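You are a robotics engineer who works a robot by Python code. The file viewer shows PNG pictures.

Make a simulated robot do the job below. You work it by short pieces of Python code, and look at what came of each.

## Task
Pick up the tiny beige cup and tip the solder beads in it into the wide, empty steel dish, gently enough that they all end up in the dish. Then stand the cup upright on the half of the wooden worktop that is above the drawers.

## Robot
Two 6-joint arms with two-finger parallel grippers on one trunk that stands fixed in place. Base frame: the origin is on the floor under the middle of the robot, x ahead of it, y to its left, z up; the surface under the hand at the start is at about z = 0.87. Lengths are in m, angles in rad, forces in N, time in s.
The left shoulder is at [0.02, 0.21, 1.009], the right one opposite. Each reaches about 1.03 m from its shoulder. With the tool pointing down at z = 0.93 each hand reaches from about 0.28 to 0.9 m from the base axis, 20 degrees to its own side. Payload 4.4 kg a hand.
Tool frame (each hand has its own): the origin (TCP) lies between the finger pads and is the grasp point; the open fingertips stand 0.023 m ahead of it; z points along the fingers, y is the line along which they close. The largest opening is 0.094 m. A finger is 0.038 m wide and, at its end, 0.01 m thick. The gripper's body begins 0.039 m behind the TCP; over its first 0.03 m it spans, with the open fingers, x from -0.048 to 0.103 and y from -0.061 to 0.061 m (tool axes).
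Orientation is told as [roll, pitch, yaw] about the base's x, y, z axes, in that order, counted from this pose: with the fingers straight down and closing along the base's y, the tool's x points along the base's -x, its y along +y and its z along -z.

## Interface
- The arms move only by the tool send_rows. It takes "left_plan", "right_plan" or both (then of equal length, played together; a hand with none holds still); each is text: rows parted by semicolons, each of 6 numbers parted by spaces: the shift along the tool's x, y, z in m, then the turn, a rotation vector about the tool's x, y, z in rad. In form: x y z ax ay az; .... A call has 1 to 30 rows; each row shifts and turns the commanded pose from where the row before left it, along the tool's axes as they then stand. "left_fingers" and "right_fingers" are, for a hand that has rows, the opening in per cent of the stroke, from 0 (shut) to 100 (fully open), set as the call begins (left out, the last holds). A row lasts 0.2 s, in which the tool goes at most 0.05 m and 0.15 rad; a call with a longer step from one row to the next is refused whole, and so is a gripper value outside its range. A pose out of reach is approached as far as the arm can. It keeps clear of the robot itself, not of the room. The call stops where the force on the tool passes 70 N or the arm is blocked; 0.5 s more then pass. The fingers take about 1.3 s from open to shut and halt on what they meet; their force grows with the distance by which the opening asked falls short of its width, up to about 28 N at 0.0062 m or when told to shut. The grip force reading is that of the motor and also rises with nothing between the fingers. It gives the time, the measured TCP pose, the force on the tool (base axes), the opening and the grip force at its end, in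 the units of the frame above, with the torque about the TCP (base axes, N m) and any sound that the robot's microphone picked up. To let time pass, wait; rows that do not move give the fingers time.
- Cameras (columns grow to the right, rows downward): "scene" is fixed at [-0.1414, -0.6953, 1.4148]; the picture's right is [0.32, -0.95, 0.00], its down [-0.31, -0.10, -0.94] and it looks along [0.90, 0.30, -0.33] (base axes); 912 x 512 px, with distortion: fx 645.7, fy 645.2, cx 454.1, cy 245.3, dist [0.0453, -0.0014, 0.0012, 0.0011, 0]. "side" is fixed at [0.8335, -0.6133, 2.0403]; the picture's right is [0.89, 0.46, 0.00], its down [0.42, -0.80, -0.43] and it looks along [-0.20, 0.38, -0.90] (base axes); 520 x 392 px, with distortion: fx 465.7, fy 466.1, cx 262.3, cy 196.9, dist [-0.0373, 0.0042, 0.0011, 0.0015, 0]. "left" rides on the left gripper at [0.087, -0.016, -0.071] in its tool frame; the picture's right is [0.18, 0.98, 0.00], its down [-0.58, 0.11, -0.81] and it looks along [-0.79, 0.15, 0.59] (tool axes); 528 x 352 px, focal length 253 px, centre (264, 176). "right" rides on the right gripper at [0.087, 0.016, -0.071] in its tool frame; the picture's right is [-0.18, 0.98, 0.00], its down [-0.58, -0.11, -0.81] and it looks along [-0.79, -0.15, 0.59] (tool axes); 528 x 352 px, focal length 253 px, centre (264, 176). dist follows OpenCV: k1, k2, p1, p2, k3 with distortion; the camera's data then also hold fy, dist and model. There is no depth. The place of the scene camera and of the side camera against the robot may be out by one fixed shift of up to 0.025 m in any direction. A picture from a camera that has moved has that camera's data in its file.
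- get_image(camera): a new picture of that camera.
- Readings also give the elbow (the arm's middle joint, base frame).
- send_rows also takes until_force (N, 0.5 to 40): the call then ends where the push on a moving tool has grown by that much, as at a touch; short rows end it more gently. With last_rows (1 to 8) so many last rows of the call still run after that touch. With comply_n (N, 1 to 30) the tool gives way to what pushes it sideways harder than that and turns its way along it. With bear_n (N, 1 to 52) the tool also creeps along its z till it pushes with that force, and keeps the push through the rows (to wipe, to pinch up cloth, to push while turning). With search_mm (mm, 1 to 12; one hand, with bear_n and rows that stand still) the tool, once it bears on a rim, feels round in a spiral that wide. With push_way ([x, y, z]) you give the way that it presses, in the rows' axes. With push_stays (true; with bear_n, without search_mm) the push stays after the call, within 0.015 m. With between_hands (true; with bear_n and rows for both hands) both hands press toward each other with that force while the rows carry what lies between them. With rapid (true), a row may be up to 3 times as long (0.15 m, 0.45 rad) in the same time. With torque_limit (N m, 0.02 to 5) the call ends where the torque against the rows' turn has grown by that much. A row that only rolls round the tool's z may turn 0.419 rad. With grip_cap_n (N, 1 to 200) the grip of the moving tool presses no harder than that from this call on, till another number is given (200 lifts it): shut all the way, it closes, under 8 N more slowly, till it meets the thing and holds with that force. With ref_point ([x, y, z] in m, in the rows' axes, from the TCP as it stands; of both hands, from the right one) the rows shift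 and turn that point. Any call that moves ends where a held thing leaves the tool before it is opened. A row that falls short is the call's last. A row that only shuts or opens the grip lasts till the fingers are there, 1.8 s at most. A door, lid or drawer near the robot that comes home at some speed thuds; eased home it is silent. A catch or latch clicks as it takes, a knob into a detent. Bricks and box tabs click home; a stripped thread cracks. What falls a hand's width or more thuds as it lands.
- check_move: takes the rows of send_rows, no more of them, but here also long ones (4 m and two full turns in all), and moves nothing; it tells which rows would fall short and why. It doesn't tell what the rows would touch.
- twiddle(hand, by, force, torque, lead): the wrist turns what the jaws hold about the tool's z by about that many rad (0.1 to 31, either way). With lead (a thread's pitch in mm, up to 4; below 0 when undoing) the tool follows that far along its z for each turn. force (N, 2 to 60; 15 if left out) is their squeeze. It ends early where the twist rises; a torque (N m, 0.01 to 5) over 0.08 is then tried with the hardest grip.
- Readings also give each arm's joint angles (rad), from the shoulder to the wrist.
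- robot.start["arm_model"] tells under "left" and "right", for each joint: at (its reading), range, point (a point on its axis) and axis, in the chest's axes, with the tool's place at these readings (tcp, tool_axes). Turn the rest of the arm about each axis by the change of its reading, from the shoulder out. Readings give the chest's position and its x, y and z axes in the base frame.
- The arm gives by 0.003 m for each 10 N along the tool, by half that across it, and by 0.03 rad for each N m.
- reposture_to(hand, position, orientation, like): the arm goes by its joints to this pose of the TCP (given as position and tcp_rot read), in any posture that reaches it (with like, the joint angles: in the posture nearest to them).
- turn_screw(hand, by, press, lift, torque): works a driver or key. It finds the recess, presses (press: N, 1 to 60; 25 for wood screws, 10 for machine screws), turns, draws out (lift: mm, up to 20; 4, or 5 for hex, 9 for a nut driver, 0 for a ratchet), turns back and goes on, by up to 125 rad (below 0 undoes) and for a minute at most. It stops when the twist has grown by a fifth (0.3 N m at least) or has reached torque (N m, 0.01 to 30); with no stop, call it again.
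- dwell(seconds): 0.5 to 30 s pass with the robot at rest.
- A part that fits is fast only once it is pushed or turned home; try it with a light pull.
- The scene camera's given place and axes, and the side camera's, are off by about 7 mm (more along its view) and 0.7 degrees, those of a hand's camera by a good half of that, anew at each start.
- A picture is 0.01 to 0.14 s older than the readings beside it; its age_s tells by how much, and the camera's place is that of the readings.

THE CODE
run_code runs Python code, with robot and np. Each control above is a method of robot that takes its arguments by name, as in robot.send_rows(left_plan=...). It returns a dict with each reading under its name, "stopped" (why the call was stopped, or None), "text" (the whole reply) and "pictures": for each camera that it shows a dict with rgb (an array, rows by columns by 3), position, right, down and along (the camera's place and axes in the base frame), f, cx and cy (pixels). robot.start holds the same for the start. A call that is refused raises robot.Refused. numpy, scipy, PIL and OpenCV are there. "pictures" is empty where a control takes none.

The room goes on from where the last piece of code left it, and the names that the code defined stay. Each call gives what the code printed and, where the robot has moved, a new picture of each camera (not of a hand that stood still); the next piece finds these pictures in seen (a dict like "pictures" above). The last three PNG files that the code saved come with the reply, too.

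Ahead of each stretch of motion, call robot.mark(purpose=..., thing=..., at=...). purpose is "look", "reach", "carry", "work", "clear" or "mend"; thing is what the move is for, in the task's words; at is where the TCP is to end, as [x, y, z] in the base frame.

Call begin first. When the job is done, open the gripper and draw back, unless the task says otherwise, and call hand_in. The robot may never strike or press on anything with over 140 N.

Request:
begin()

```text
The code runs in /workdir/runs/start0.
t: 0.0
left_position: [0.5308, -0.002, 1.3162]
left_tcp_rot: [0.001, 0.0, -0.448]
left_contact_force: [-0.5, 0.6, 0.1]
left_torque: [0.0, -0.01, 0.01]
left_width: 0.0939
left_grip_force: 0.1
left_joint angles: [-0.73, 0.471, 0.0, 1.299, -0.258, 1.609, 0.302]
left_elbow: [0.2056, 0.1878, 1.4432]
right_position: [0.4295, -0.4889, 1.3694]
right_tcp_rot: [0.001, -0.001, -0.448]
right_contact_force: [0.7, 0.8, -0.1]
right_torque: [0.01, -0.01, -0.02]
right_width: 0.0938
right_grip_force: 0.1
right_joint angles: [0.03, 0.042, 0.0, 1.337, -0.356, 1.742, 0.354]
right_elbow: [0.0794, -0.3701, 1.4443]
chest position: [-0.001, -0.0005, 1.0082]
chest axes: [[1.0, 0.0, 0.0], [0.0, 1.0, 0.0], [0.0, 0.0, 1.0]]
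at 0 s; pictures: scene, right, left, side
```

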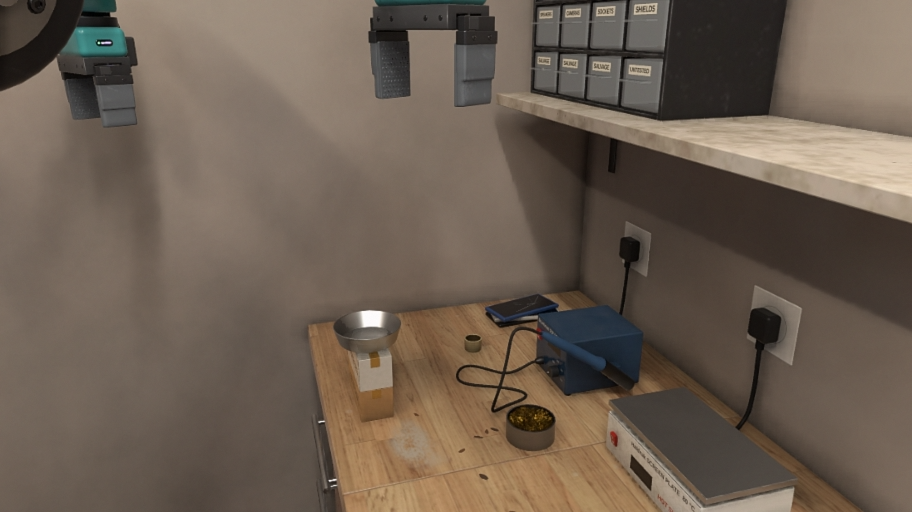

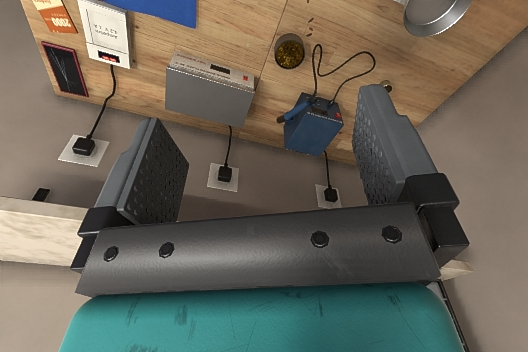

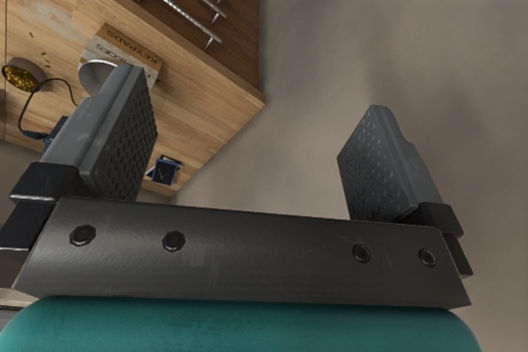

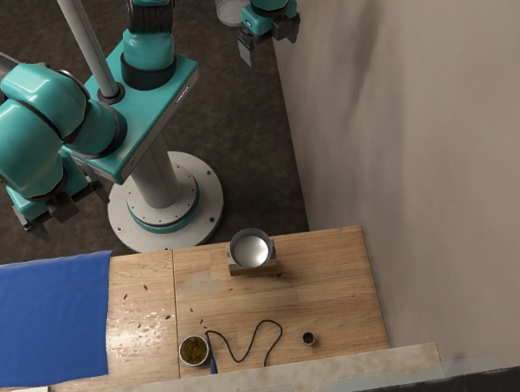

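```python
from PIL import Image
import cv2
S=robot.start
print(S.keys())
for k,p in S['pictures'].items():
    print(k,{a:(b if a!='rgb' else b.shape) for a,b in p.items()})
print(S['arm_model'])
def crop(p,box,s,name):
    im=Image.fromarray(p['rgb']).crop(box); im=im.resize((int(im.width*s),int(im.height*s)),Image.BICUBIC); im.save(name)
P=S['pictures']
crop(P['scene'],(290,270,610,512),4,'a.png')
crop(P['side'],(160,200,420,392),5,'b.png')
crop(P['left'],(0,0,300,220),4,'c.png')
```

```text
dict_keys(['stopped', 'text', 't', 'left_position', 'left_tcp_rot', 'left_contact_force', 'left_torque', 'left_width', 'left_grip_force', 'left_joint angles', 'left_elbow', 'right_position', 'right_tcp_rot', 'right_contact_force', 'right_torque', 'right_width', 'right_grip_force', 'right_joint angles', 'right_elbow', 'chest position', 'chest axes', 'pictures', 'arm_model'])
scene {'position': array([-0.1414, -0.6953,  1.4148]), 'right': array([ 0.316 , -0.9488,  0.    ]), 'down': array([-0.3113, -0.1037, -0.9446]), 'along': array([ 0.8962,  0.2985, -0.3282]), 'f': 645.7, 'cx': 454.1, 'cy': 245.3, 'fy': 645.2, 'dist': array([ 0.0453, -0.0014,  0.0012,  0.0011,  0.    ]), 'model': 'radial', 'age_s': 0.014, 'rgb': (512, 912, 3)}
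right {'position': array([ 0.3586, -0.4353,  1.4409]), 'right': array([ 0.5923,  0.8057, -0.0023]), 'down': array([ 0.4779, -0.349 ,  0.8062]), 'along': array([ 0.6487, -0.4785, -0.5917]), 'f': 252.7, 'cx': 264.0, 'cy': 176.0, 'age_s': 0.023, 'rgb': (352, 528, 3)}
left {'position': array([0.4439, 0.0226, 1.3873]), 'right': array([2.598e-01, 9.657e-01, 3.000e-04]), 'down': array([ 0.5714, -0.154 ,  0.8061]), 'along': array([ 0.7784, -0.2092, -0.5918]), 'f': 252.7, 'cx': 264.0, 'cy': 176.0, 'age_s': 0.017, 'rgb': (352, 528, 3)}
side {'position': array([ 0.8335, -0.6133,  2.0403]), 'right': array([0.8884, 0.459 , 0.    ]), 'down': array([ 0.4151, -0.8035, -0.4266]), 'along': array([-0.1958,  0.379 , -0.9044]), 'f': 465.7, 'cx': 262.3, 'cy': 196.9, 'fy': 466.1, 'dist': array([-0.0373,  0.0042,  0.0011,  0.0015,  0.    ]), 'model': 'radial', 'age_s': 0.02, 'rgb': (392, 520, 3)}
{'left': {'at': [-0.72937, 0.47106, 0.0, 1.29887, -0.25866, 1.60884, 0.30194], 'range': [[-2.25147, 2.25147], [-1.46608, 2.05949], [0.0, 0.0], [0.03491, 2.56563], [-2.86234, 2.86234], [-2.00713, 2.00713], [-3.00197, 3.00197]], 'point': [[0.02, 0.1484, -0.1677], [0.02, 0.2096, 0.0], [0.0675, 0.2126, 0.132], [0.2055, 0.1904, 0.4308], [0.2981, 0.1183, 0.4749], [0.5304, -0.0017, 0.4845], [0.5304, -0.0017, 0.4145]], 'axis': [[0.0, 0.3429, 0.9394], [0.6664, 0.7004, -0.2557], [0.0, 0.0, 0.0], [0.6664, 0.7004, -0.2557], [-0.7308, 0.6815, -0.0382], [0.682, 0.7314, -0.0001], [-0.0001, 0.0002, 1.0]], 'slides': [False, False, False, False, False, False, False], 'tcp': [0.5304, -0.0017, 0.3075], 'tool_axes': [[-0.9011, 0.4337, -0.0002], [0.4337, 0.9011, -0.0001], [0.0001, -0.0002, -1.0]]}, 'right': {'at': [0.0288, 0.04241, 0.0, 1.33622, -0.35517, 1.74149, 0.355], 'range': [[-2.25147, 2.25147], [-1.46608, 2.05949],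 [0.0, 0.0], [0.03491, 2.56563], [-2.86234, 2.86234], [-2.00713, 2.00713], [-3.00197, 3.00197]], 'point': [[0.02, -0.1484, -0.1677], [0.02, -0.2096, 0.0], [0.0259, -0.2578, 0.1316], [0.0807, -0.3709, 0.4366], [0.1892, -0.3954, 0.4946], [0.4297, -0.4889, 0.5374], [0.4297, -0.4889, 0.4674]], 'axis': [[0.0, 0.3429, -0.9394], [0.0289, 0.939, 0.3428], [0.0, 0.0, 0.0], [0.0289, 0.939, 0.3428], [0.9812, -0.0921, 0.1698], [0.0935, 0.9956, 0.0], [0.0, 0.0, -1.0]], 'slides': [False, False, False, False, False, False, False], 'tcp': [0.4297, -0.4889, 0.3604], 'tool_axes': [[-0.9011, 0.4337, 0.0], [0.4337, 0.9011, 0.0], [0.0, 0.0, -1.0]]}}
at 0 s; pictures: a.png, b.png, c.png
```

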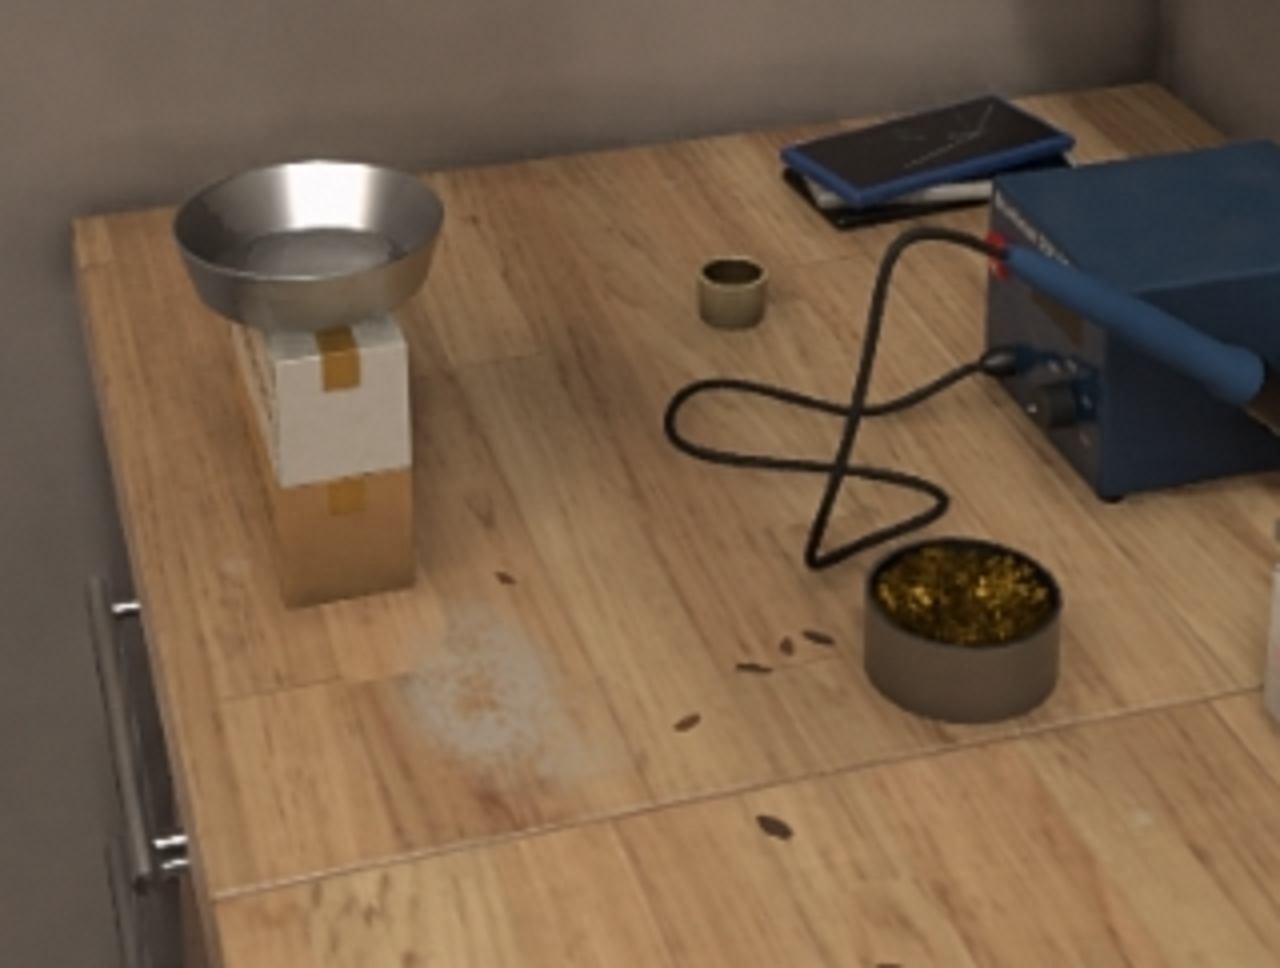

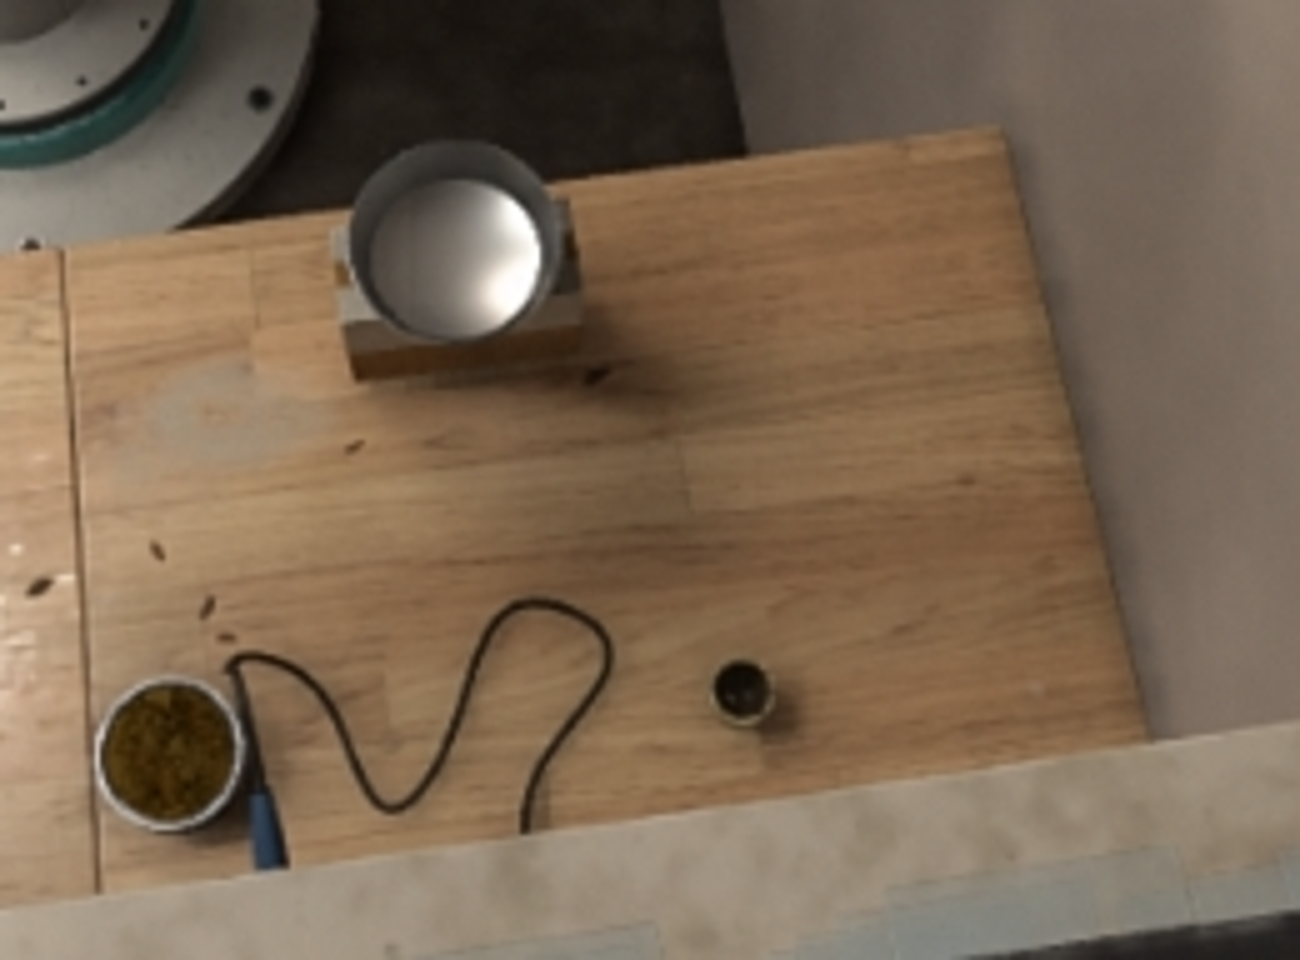

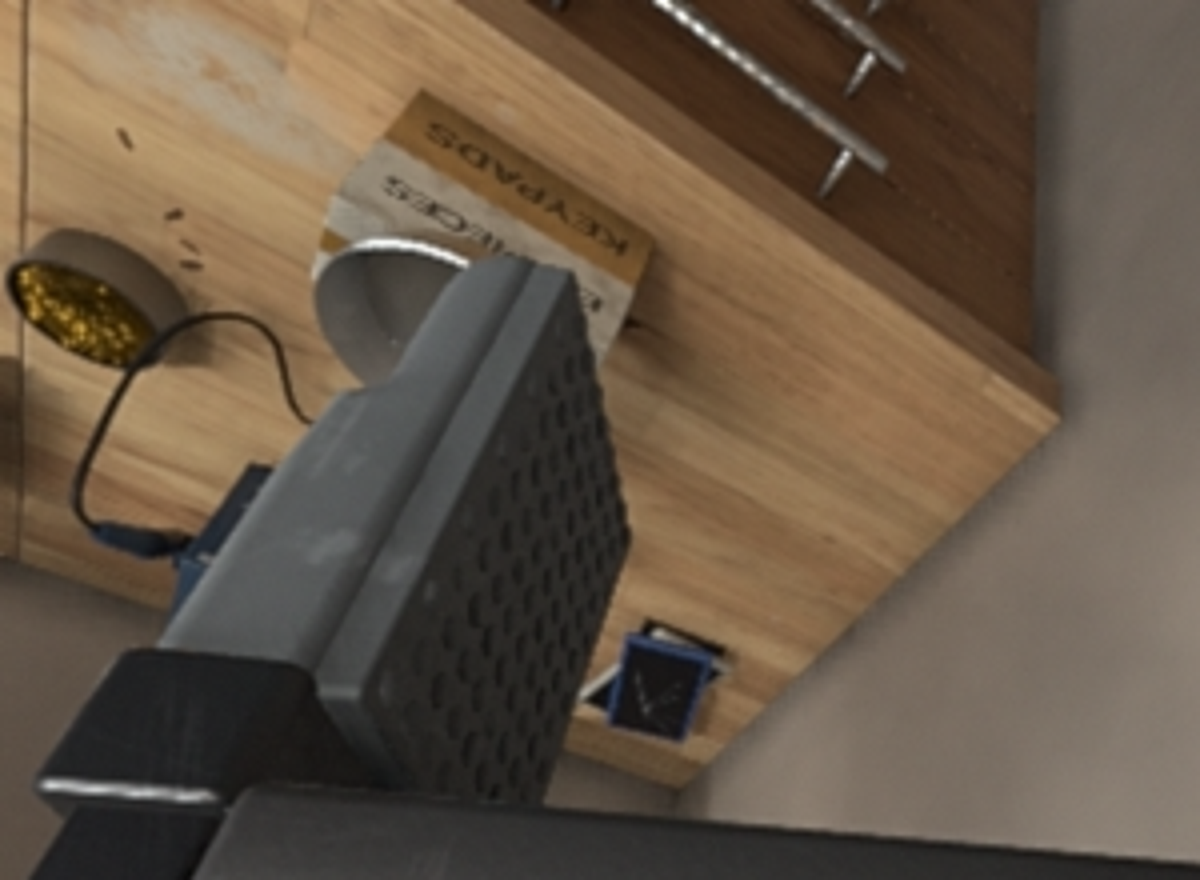

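```python
def ray(p,uv):
    K=np.array([[p['f'],0,p['cx']],[0,p.get('fy',p['f']),p['cy']],[0,0,1]])
    d=np.array(p.get('dist',np.zeros(5)),float)
    n=cv2.undistortPoints(np.array([[uv]],float),K,d)[0,0]
    v=n[0]*p['right']+n[1]*p['down']+p['along']
    return np.array(p['position']),v/np.linalg.norm(v)
def proj(p,X):
    X=np.atleast_2d(np.array(X,float))-p['position']
    C=np.stack([X@p['right'],X@p['down'],X@p['along']],1)
    K=np.array([[p['f'],0,p['cx']],[0,p.get('fy',p['f']),p['cy']],[0,0,1]])
    d=np.array(p.get('dist',np.zeros(5)),float)
    return cv2.projectPoints(C,np.zeros(3),np.zeros(3),K,d)[0][:,0]
def onz(p,uv,z):
    o,v=ray(p,uv); return o+v*(z-o[2])/v[2]
def tri(obs):
    A=np.zeros((3,3));b=np.zeros(3);R=[]
    for p,uv in obs:
        o,v=ray(p,uv);M=np.eye(3)-np.outer(v,v);A+=M;b+=M@o;R.append((o,M))
    X=np.linalg.solve(A,b)
    return X,[round(float(np.linalg.norm(M@(X-o))),4) for o,M in R]
np.set_printoptions(precision=4,suppress=True)
sc,sd,L0,R0=P['scene'],P['side'],P['left'],P['right']
a=lambda x,y:(290+x/4-.5,270+y/4-.5)
b=lambda x,y:(160+x/5-.5,200+y/5-.5)
c=lambda x,y:(x/4-.5,y/4-.5)
print('cup top',tri([(sc,a(733,271)),(sd,b(743,691))]))
print('dish top',tri([(sc,a(310,219)),(sd,b(455,241))]))
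print('corner',tri([(sc,a(73,219)),(sd,b(1002,128)),(L0,c(1060,418))]))
print('seam front',tri([(sc,a(213,897)),(sd,b(60,250))]))
print('mark',tri([(sc,a(688,722)),(sd,b(157,550)),(L0,c(124,139))]))
print('mark2',tri([(sc,a(752,667)),(sd,b(207,607)),(L0,c(174,214))]))
print('mark3',tri([(sc,a(505,578)),(sd,b(353,447))]))
print('mark4',tri([(sc,a(773,827)),(sd,b(38,587))]))
print('brass',tri([(sc,a(963,592)),(sd,b(170,753))]))
crop(R0,(264,0,528,176),5,'a.png')
crop(R0,(0,0,264,176),5,'b.png')
crop(sd,(0,150,260,392),4,'c.png')
```

```text
cup top (array([ 0.8519, -0.405 ,  0.8808]), [0.0054, 0.0054])
dish top (array([ 0.6412, -0.3012,  0.9888]), [0.0027, 0.0027])
corner (array([ 0.8456, -0.0749,  0.8597]), [0.0062, 0.0082, 0.0093])
seam front (array([ 0.4344, -0.3645,  0.8664]), [0.0043, 0.0043])
mark (array([ 0.5572, -0.4782,  0.869 ]), [0.005, 0.0071, 0.0059])
mark2 (array([ 0.5934, -0.4904,  0.8684]), [0.0056, 0.0075, 0.0062])
mark3 (array([ 0.6236, -0.3848,  0.863 ]), [0.0042, 0.0042])
mark4 (array([ 0.5189, -0.519 ,  0.8666]), [0.0052, 0.0052])
brass (array([ 0.6234, -0.5576,  0.8943]), [0.0058, 0.0058])
at 0 s; pictures: a.png, b.png, c.png
```

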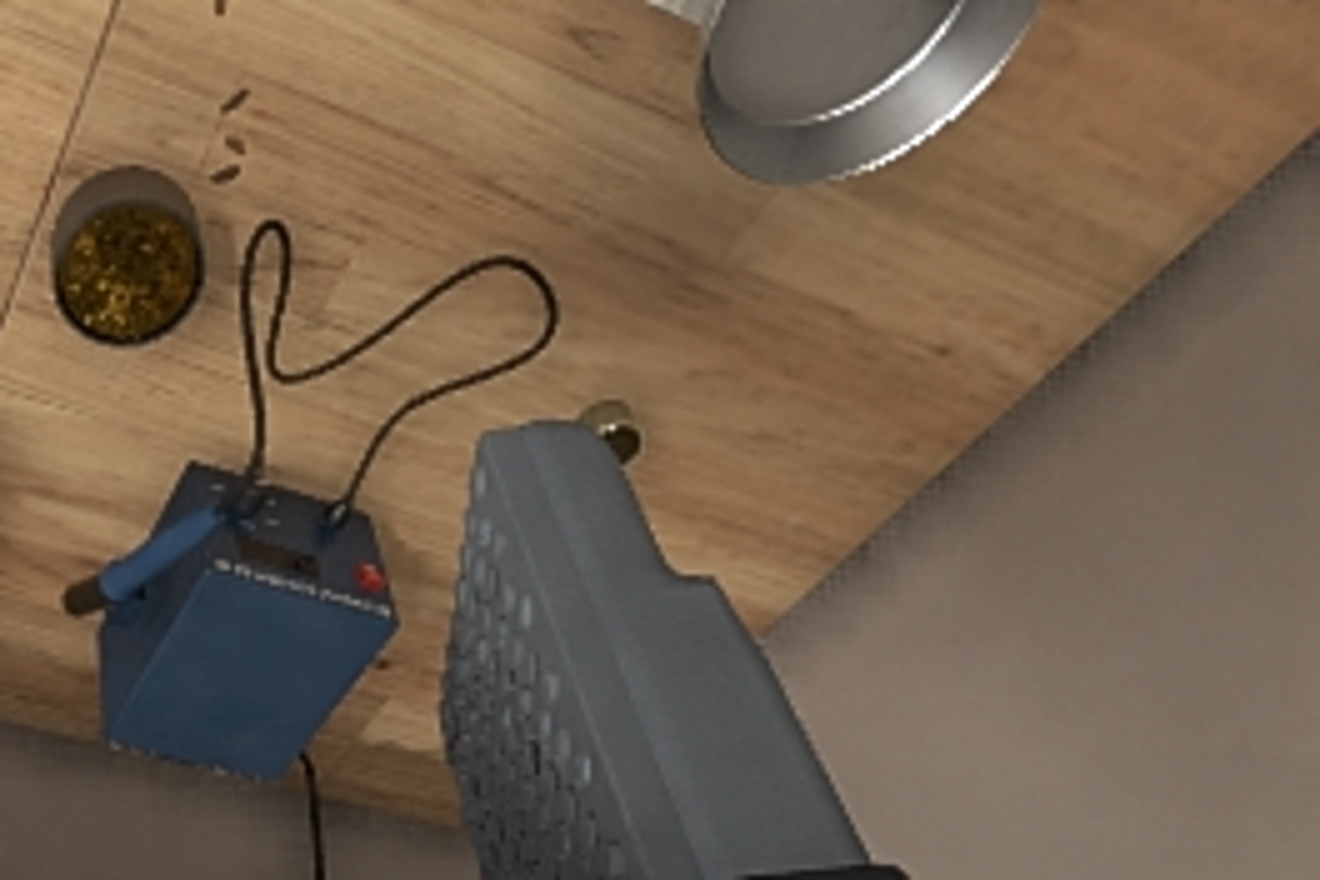

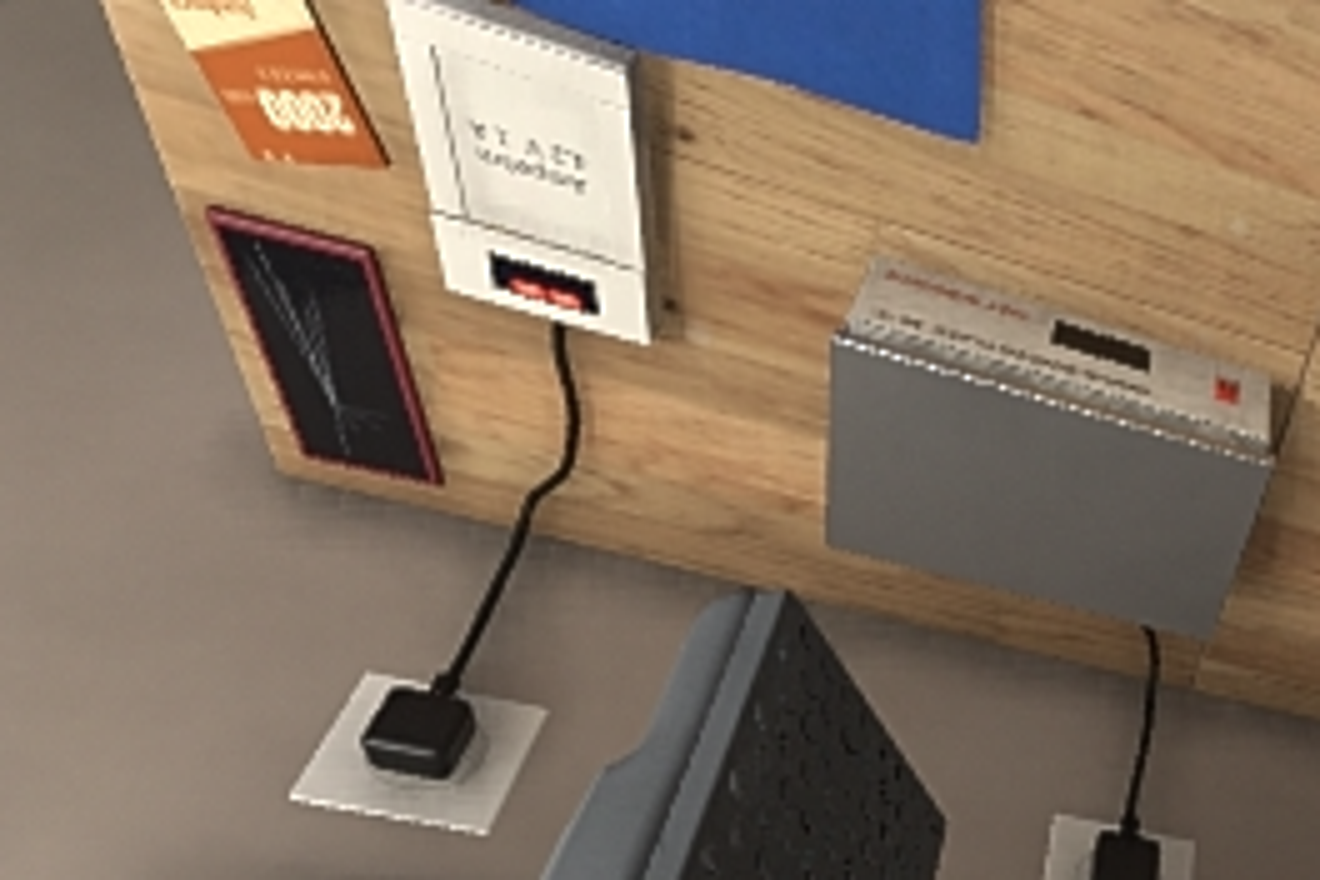

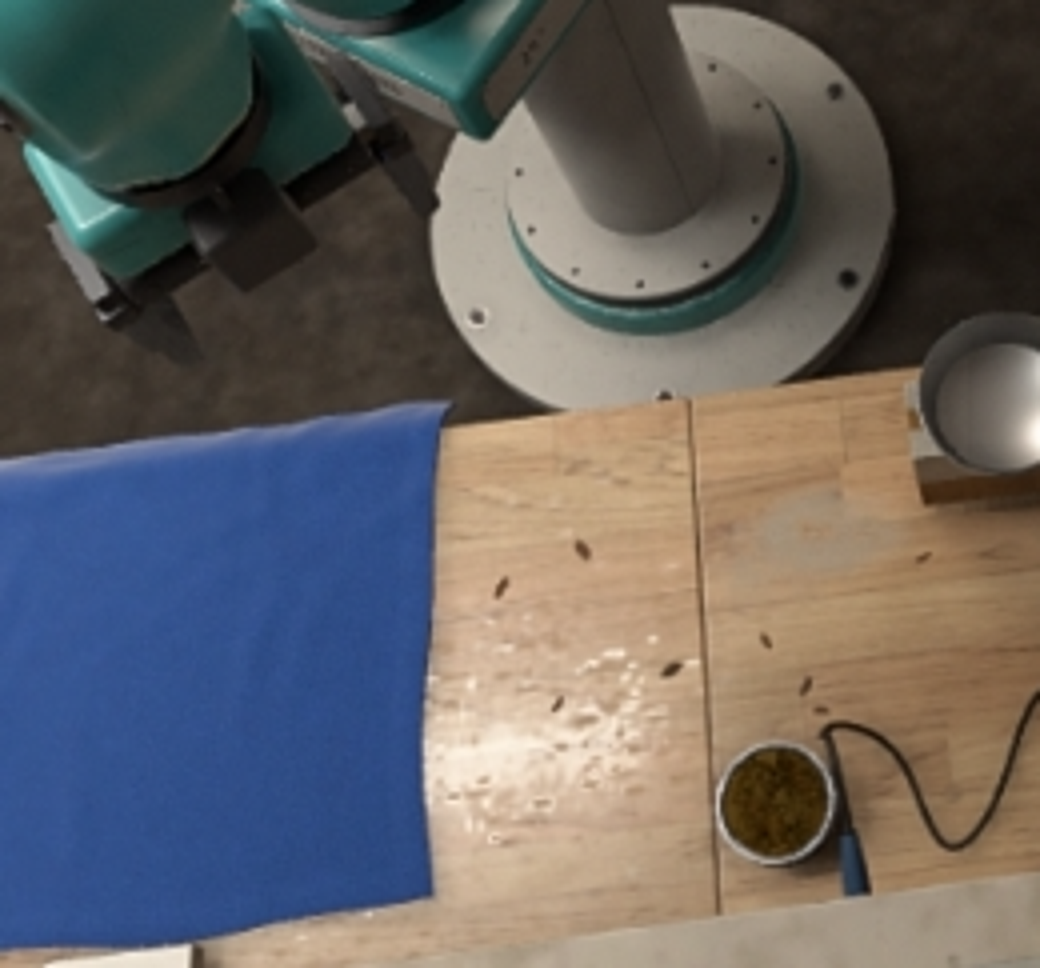

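```python
from PIL import ImageDraw
def gcrop(p,box,s,name,step=10,pts=None,gamma=1.0):
    arr=p['rgb']
    if gamma!=1: arr=(255*(arr/255.)**gamma).astype(np.uint8)
    im=Image.fromarray(arr.astype(np.uint8)).crop(box); im=im.resize((int(im.width*s),int(im.height*s)),Image.BICUBIC)
    d=ImageDraw.Draw(im)
    if step:
        for x in range((box[0]//step+1)*step,box[2],step):
            X=(x+.5-box[0])*s; d.line([(X,0),(X,8)],fill=(255,255,0)); d.text((X-8,9),str(x),fill=(255,255,0))
        for y in range((box[1]//step+1)*step,box[3],step):
            Y=(y+.5-box[1])*s; d.line([(0,Y),(8,Y)],fill=(255,255,0)); d.text((10,Y-5),str(y),fill=(255,255,0))
    if pts is not None:
        for u,v in pts:
            X=(u+.5-box[0])*s;Y=(v+.5-box[1])*s; d.ellipse([X-1.5,Y-1.5,X+1.5,Y+1.5],fill=(255,0,0))
    im.save(name)
def avg(cam,n=6):
    ps=[robot.get_image(camera=cam) for _ in range(n)]
    ps=[q['pictures'][cam] if 'pictures' in q else q for q in ps]
    p=dict(ps[-1]); p['rgb']=np.mean([q['rgb'].astype(float) for q in ps],0).round().astype(np.uint8); return p
sc=avg('scene',3);sd=avg('side',3);R0=avg('right',3);L0=avg('left',3)
gcrop(sc,(440,280,660,460),6,'a.png',gamma=.7)
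gcrop(sc,(340,0,640,180),4,'b.png',gamma=.7)
gcrop(sd,(0,0,320,260),4,'c.png',gamma=.6)
```

```text
at 0 s; pictures: a.png, b.png, c.png
```

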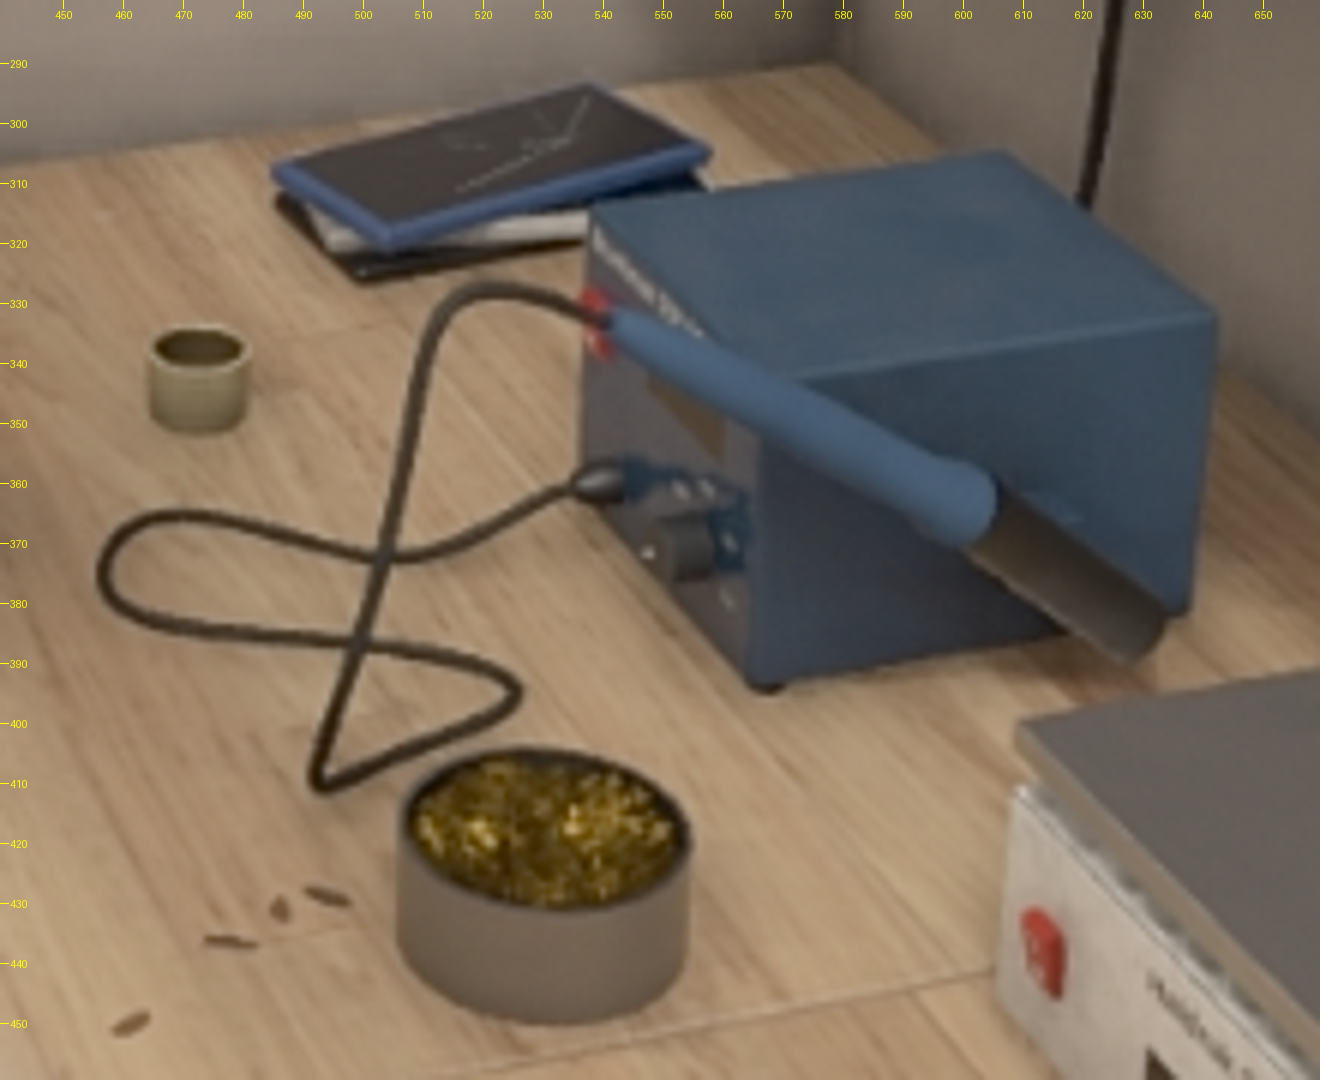

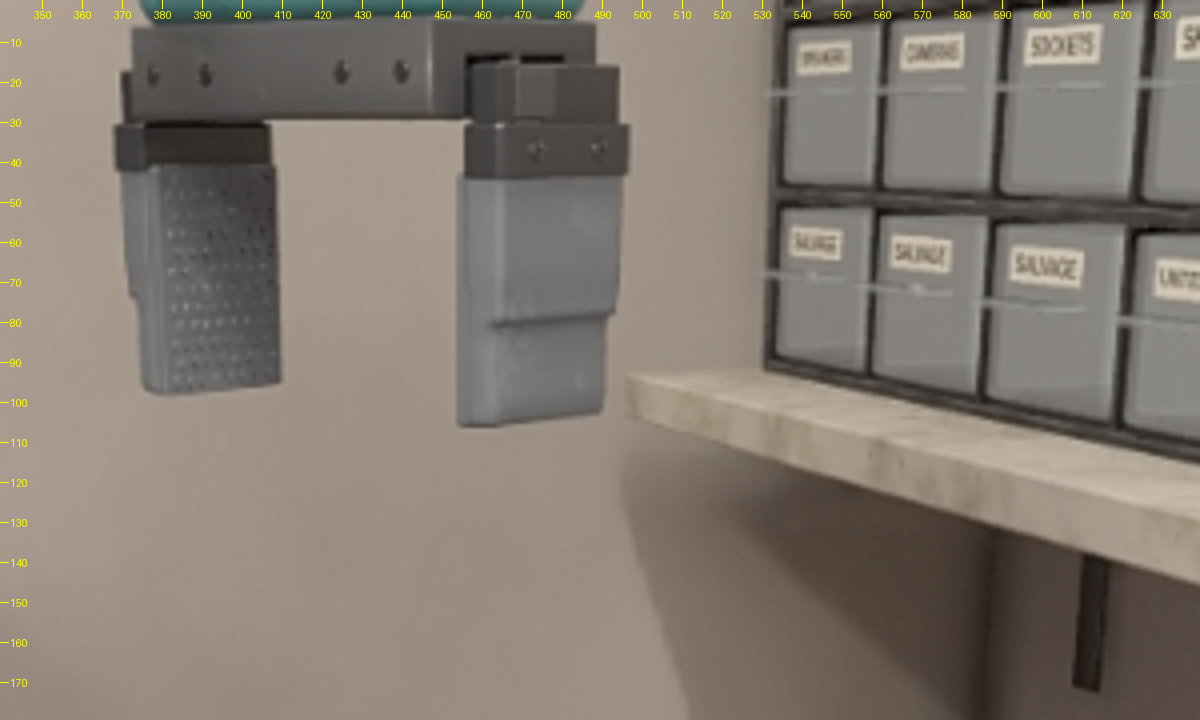

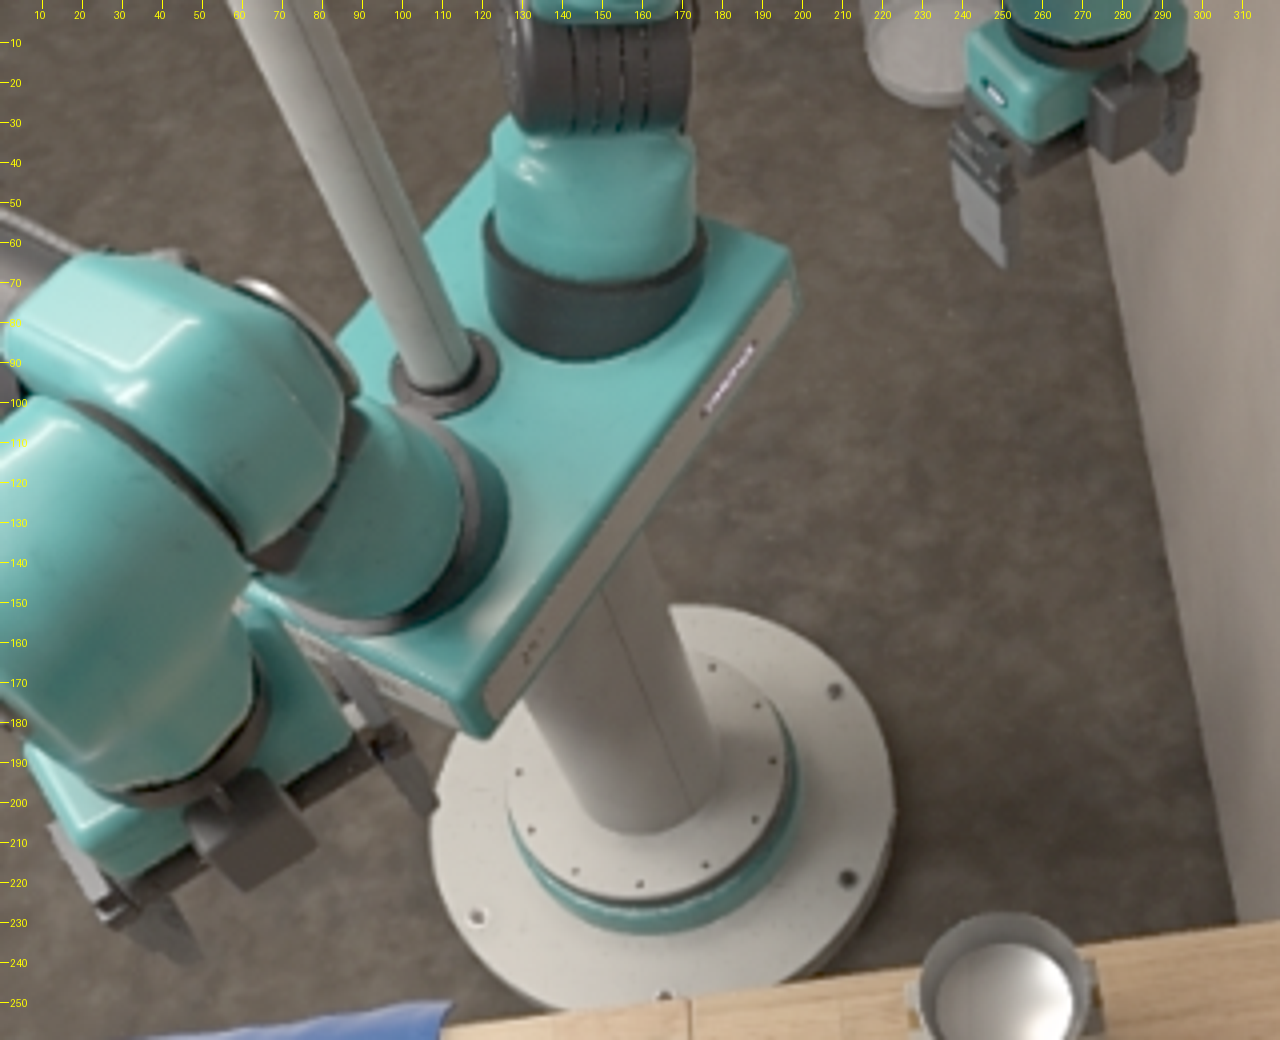

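```python
from scipy.spatial.transform import Rotation as Rot
D0=np.diag([-1.,1,-1])
def Rtool(rpy): return Rot.from_euler('xyz',rpy).as_matrix()@D0
def rpy_of(R): return Rot.from_matrix(R@D0).as_euler('xyz')
pL,RL=np.array(S['left_position']),Rtool(S['left_tcp_rot'])
pR,RR=np.array(S['right_position']),Rtool(S['right_tcp_rot'])
print(RR)
tips=np.array([[x,y,.023] for x in(-.019,.019) for y in(-.047,.047)]+[[.087,-.016,-.071],[0,0,-.107],[0,0,-.177]])
TL=tips@RL.T+pL;TR=tips@RR.T+pR
gcrop(sc,(0,0,170,140),7,'a.png',gamma=.6,pts=proj(sc,TL))
gcrop(sd,(215,0,315,80),12,'b.png',gamma=.6,pts=proj(sd,TL))
gcrop(sd,(0,130,130,250),9,'c.png',gamma=.6,pts=proj(sd,TR))
print(proj(sc,TR),proj(sc,TL),proj(sd,TL),proj(sd,TR),sep='\n')
```

```text
[[-0.9013  0.4332  0.0013]
 [ 0.4332  0.9013  0.0005]
 [-0.001   0.001  -1.    ]]
[[ 489.4687  101.841 ]
 [ 417.7538   93.9191]
 [ 460.1217  105.714 ]
 [ 388.3485   97.0154]
 [ 369.6026  -15.6035]
 [ 436.0846  -57.3275]
 [ 435.2824 -154.1575]]
[[141.5855 120.0311]
 [113.251  112.754 ]
 [109.5204 123.0596]
 [ 82.4632 115.325 ]
 [ 19.0472  42.5066]
 [ 91.7404  10.4023]
 [ 79.7573 -52.9575]]
[[255.2994  70.1463]
 [291.3     48.9771]
 [244.3725  58.6943]
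 [280.1536  38.098 ]
 [235.1739  -2.9382]
 [268.7285   4.3168]
 [269.2324 -28.1851]]
[[ 56.5883 239.5395]
 [108.1125 207.0171]
 [ 46.2102 221.8565]
 [ 97.1177 190.3928]
 [ 19.3483 153.4041]
 [ 43.5975 177.3468]
 [ 19.9741 151.2512]]
at 0 s; pictures: a.png, b.png, c.png
```

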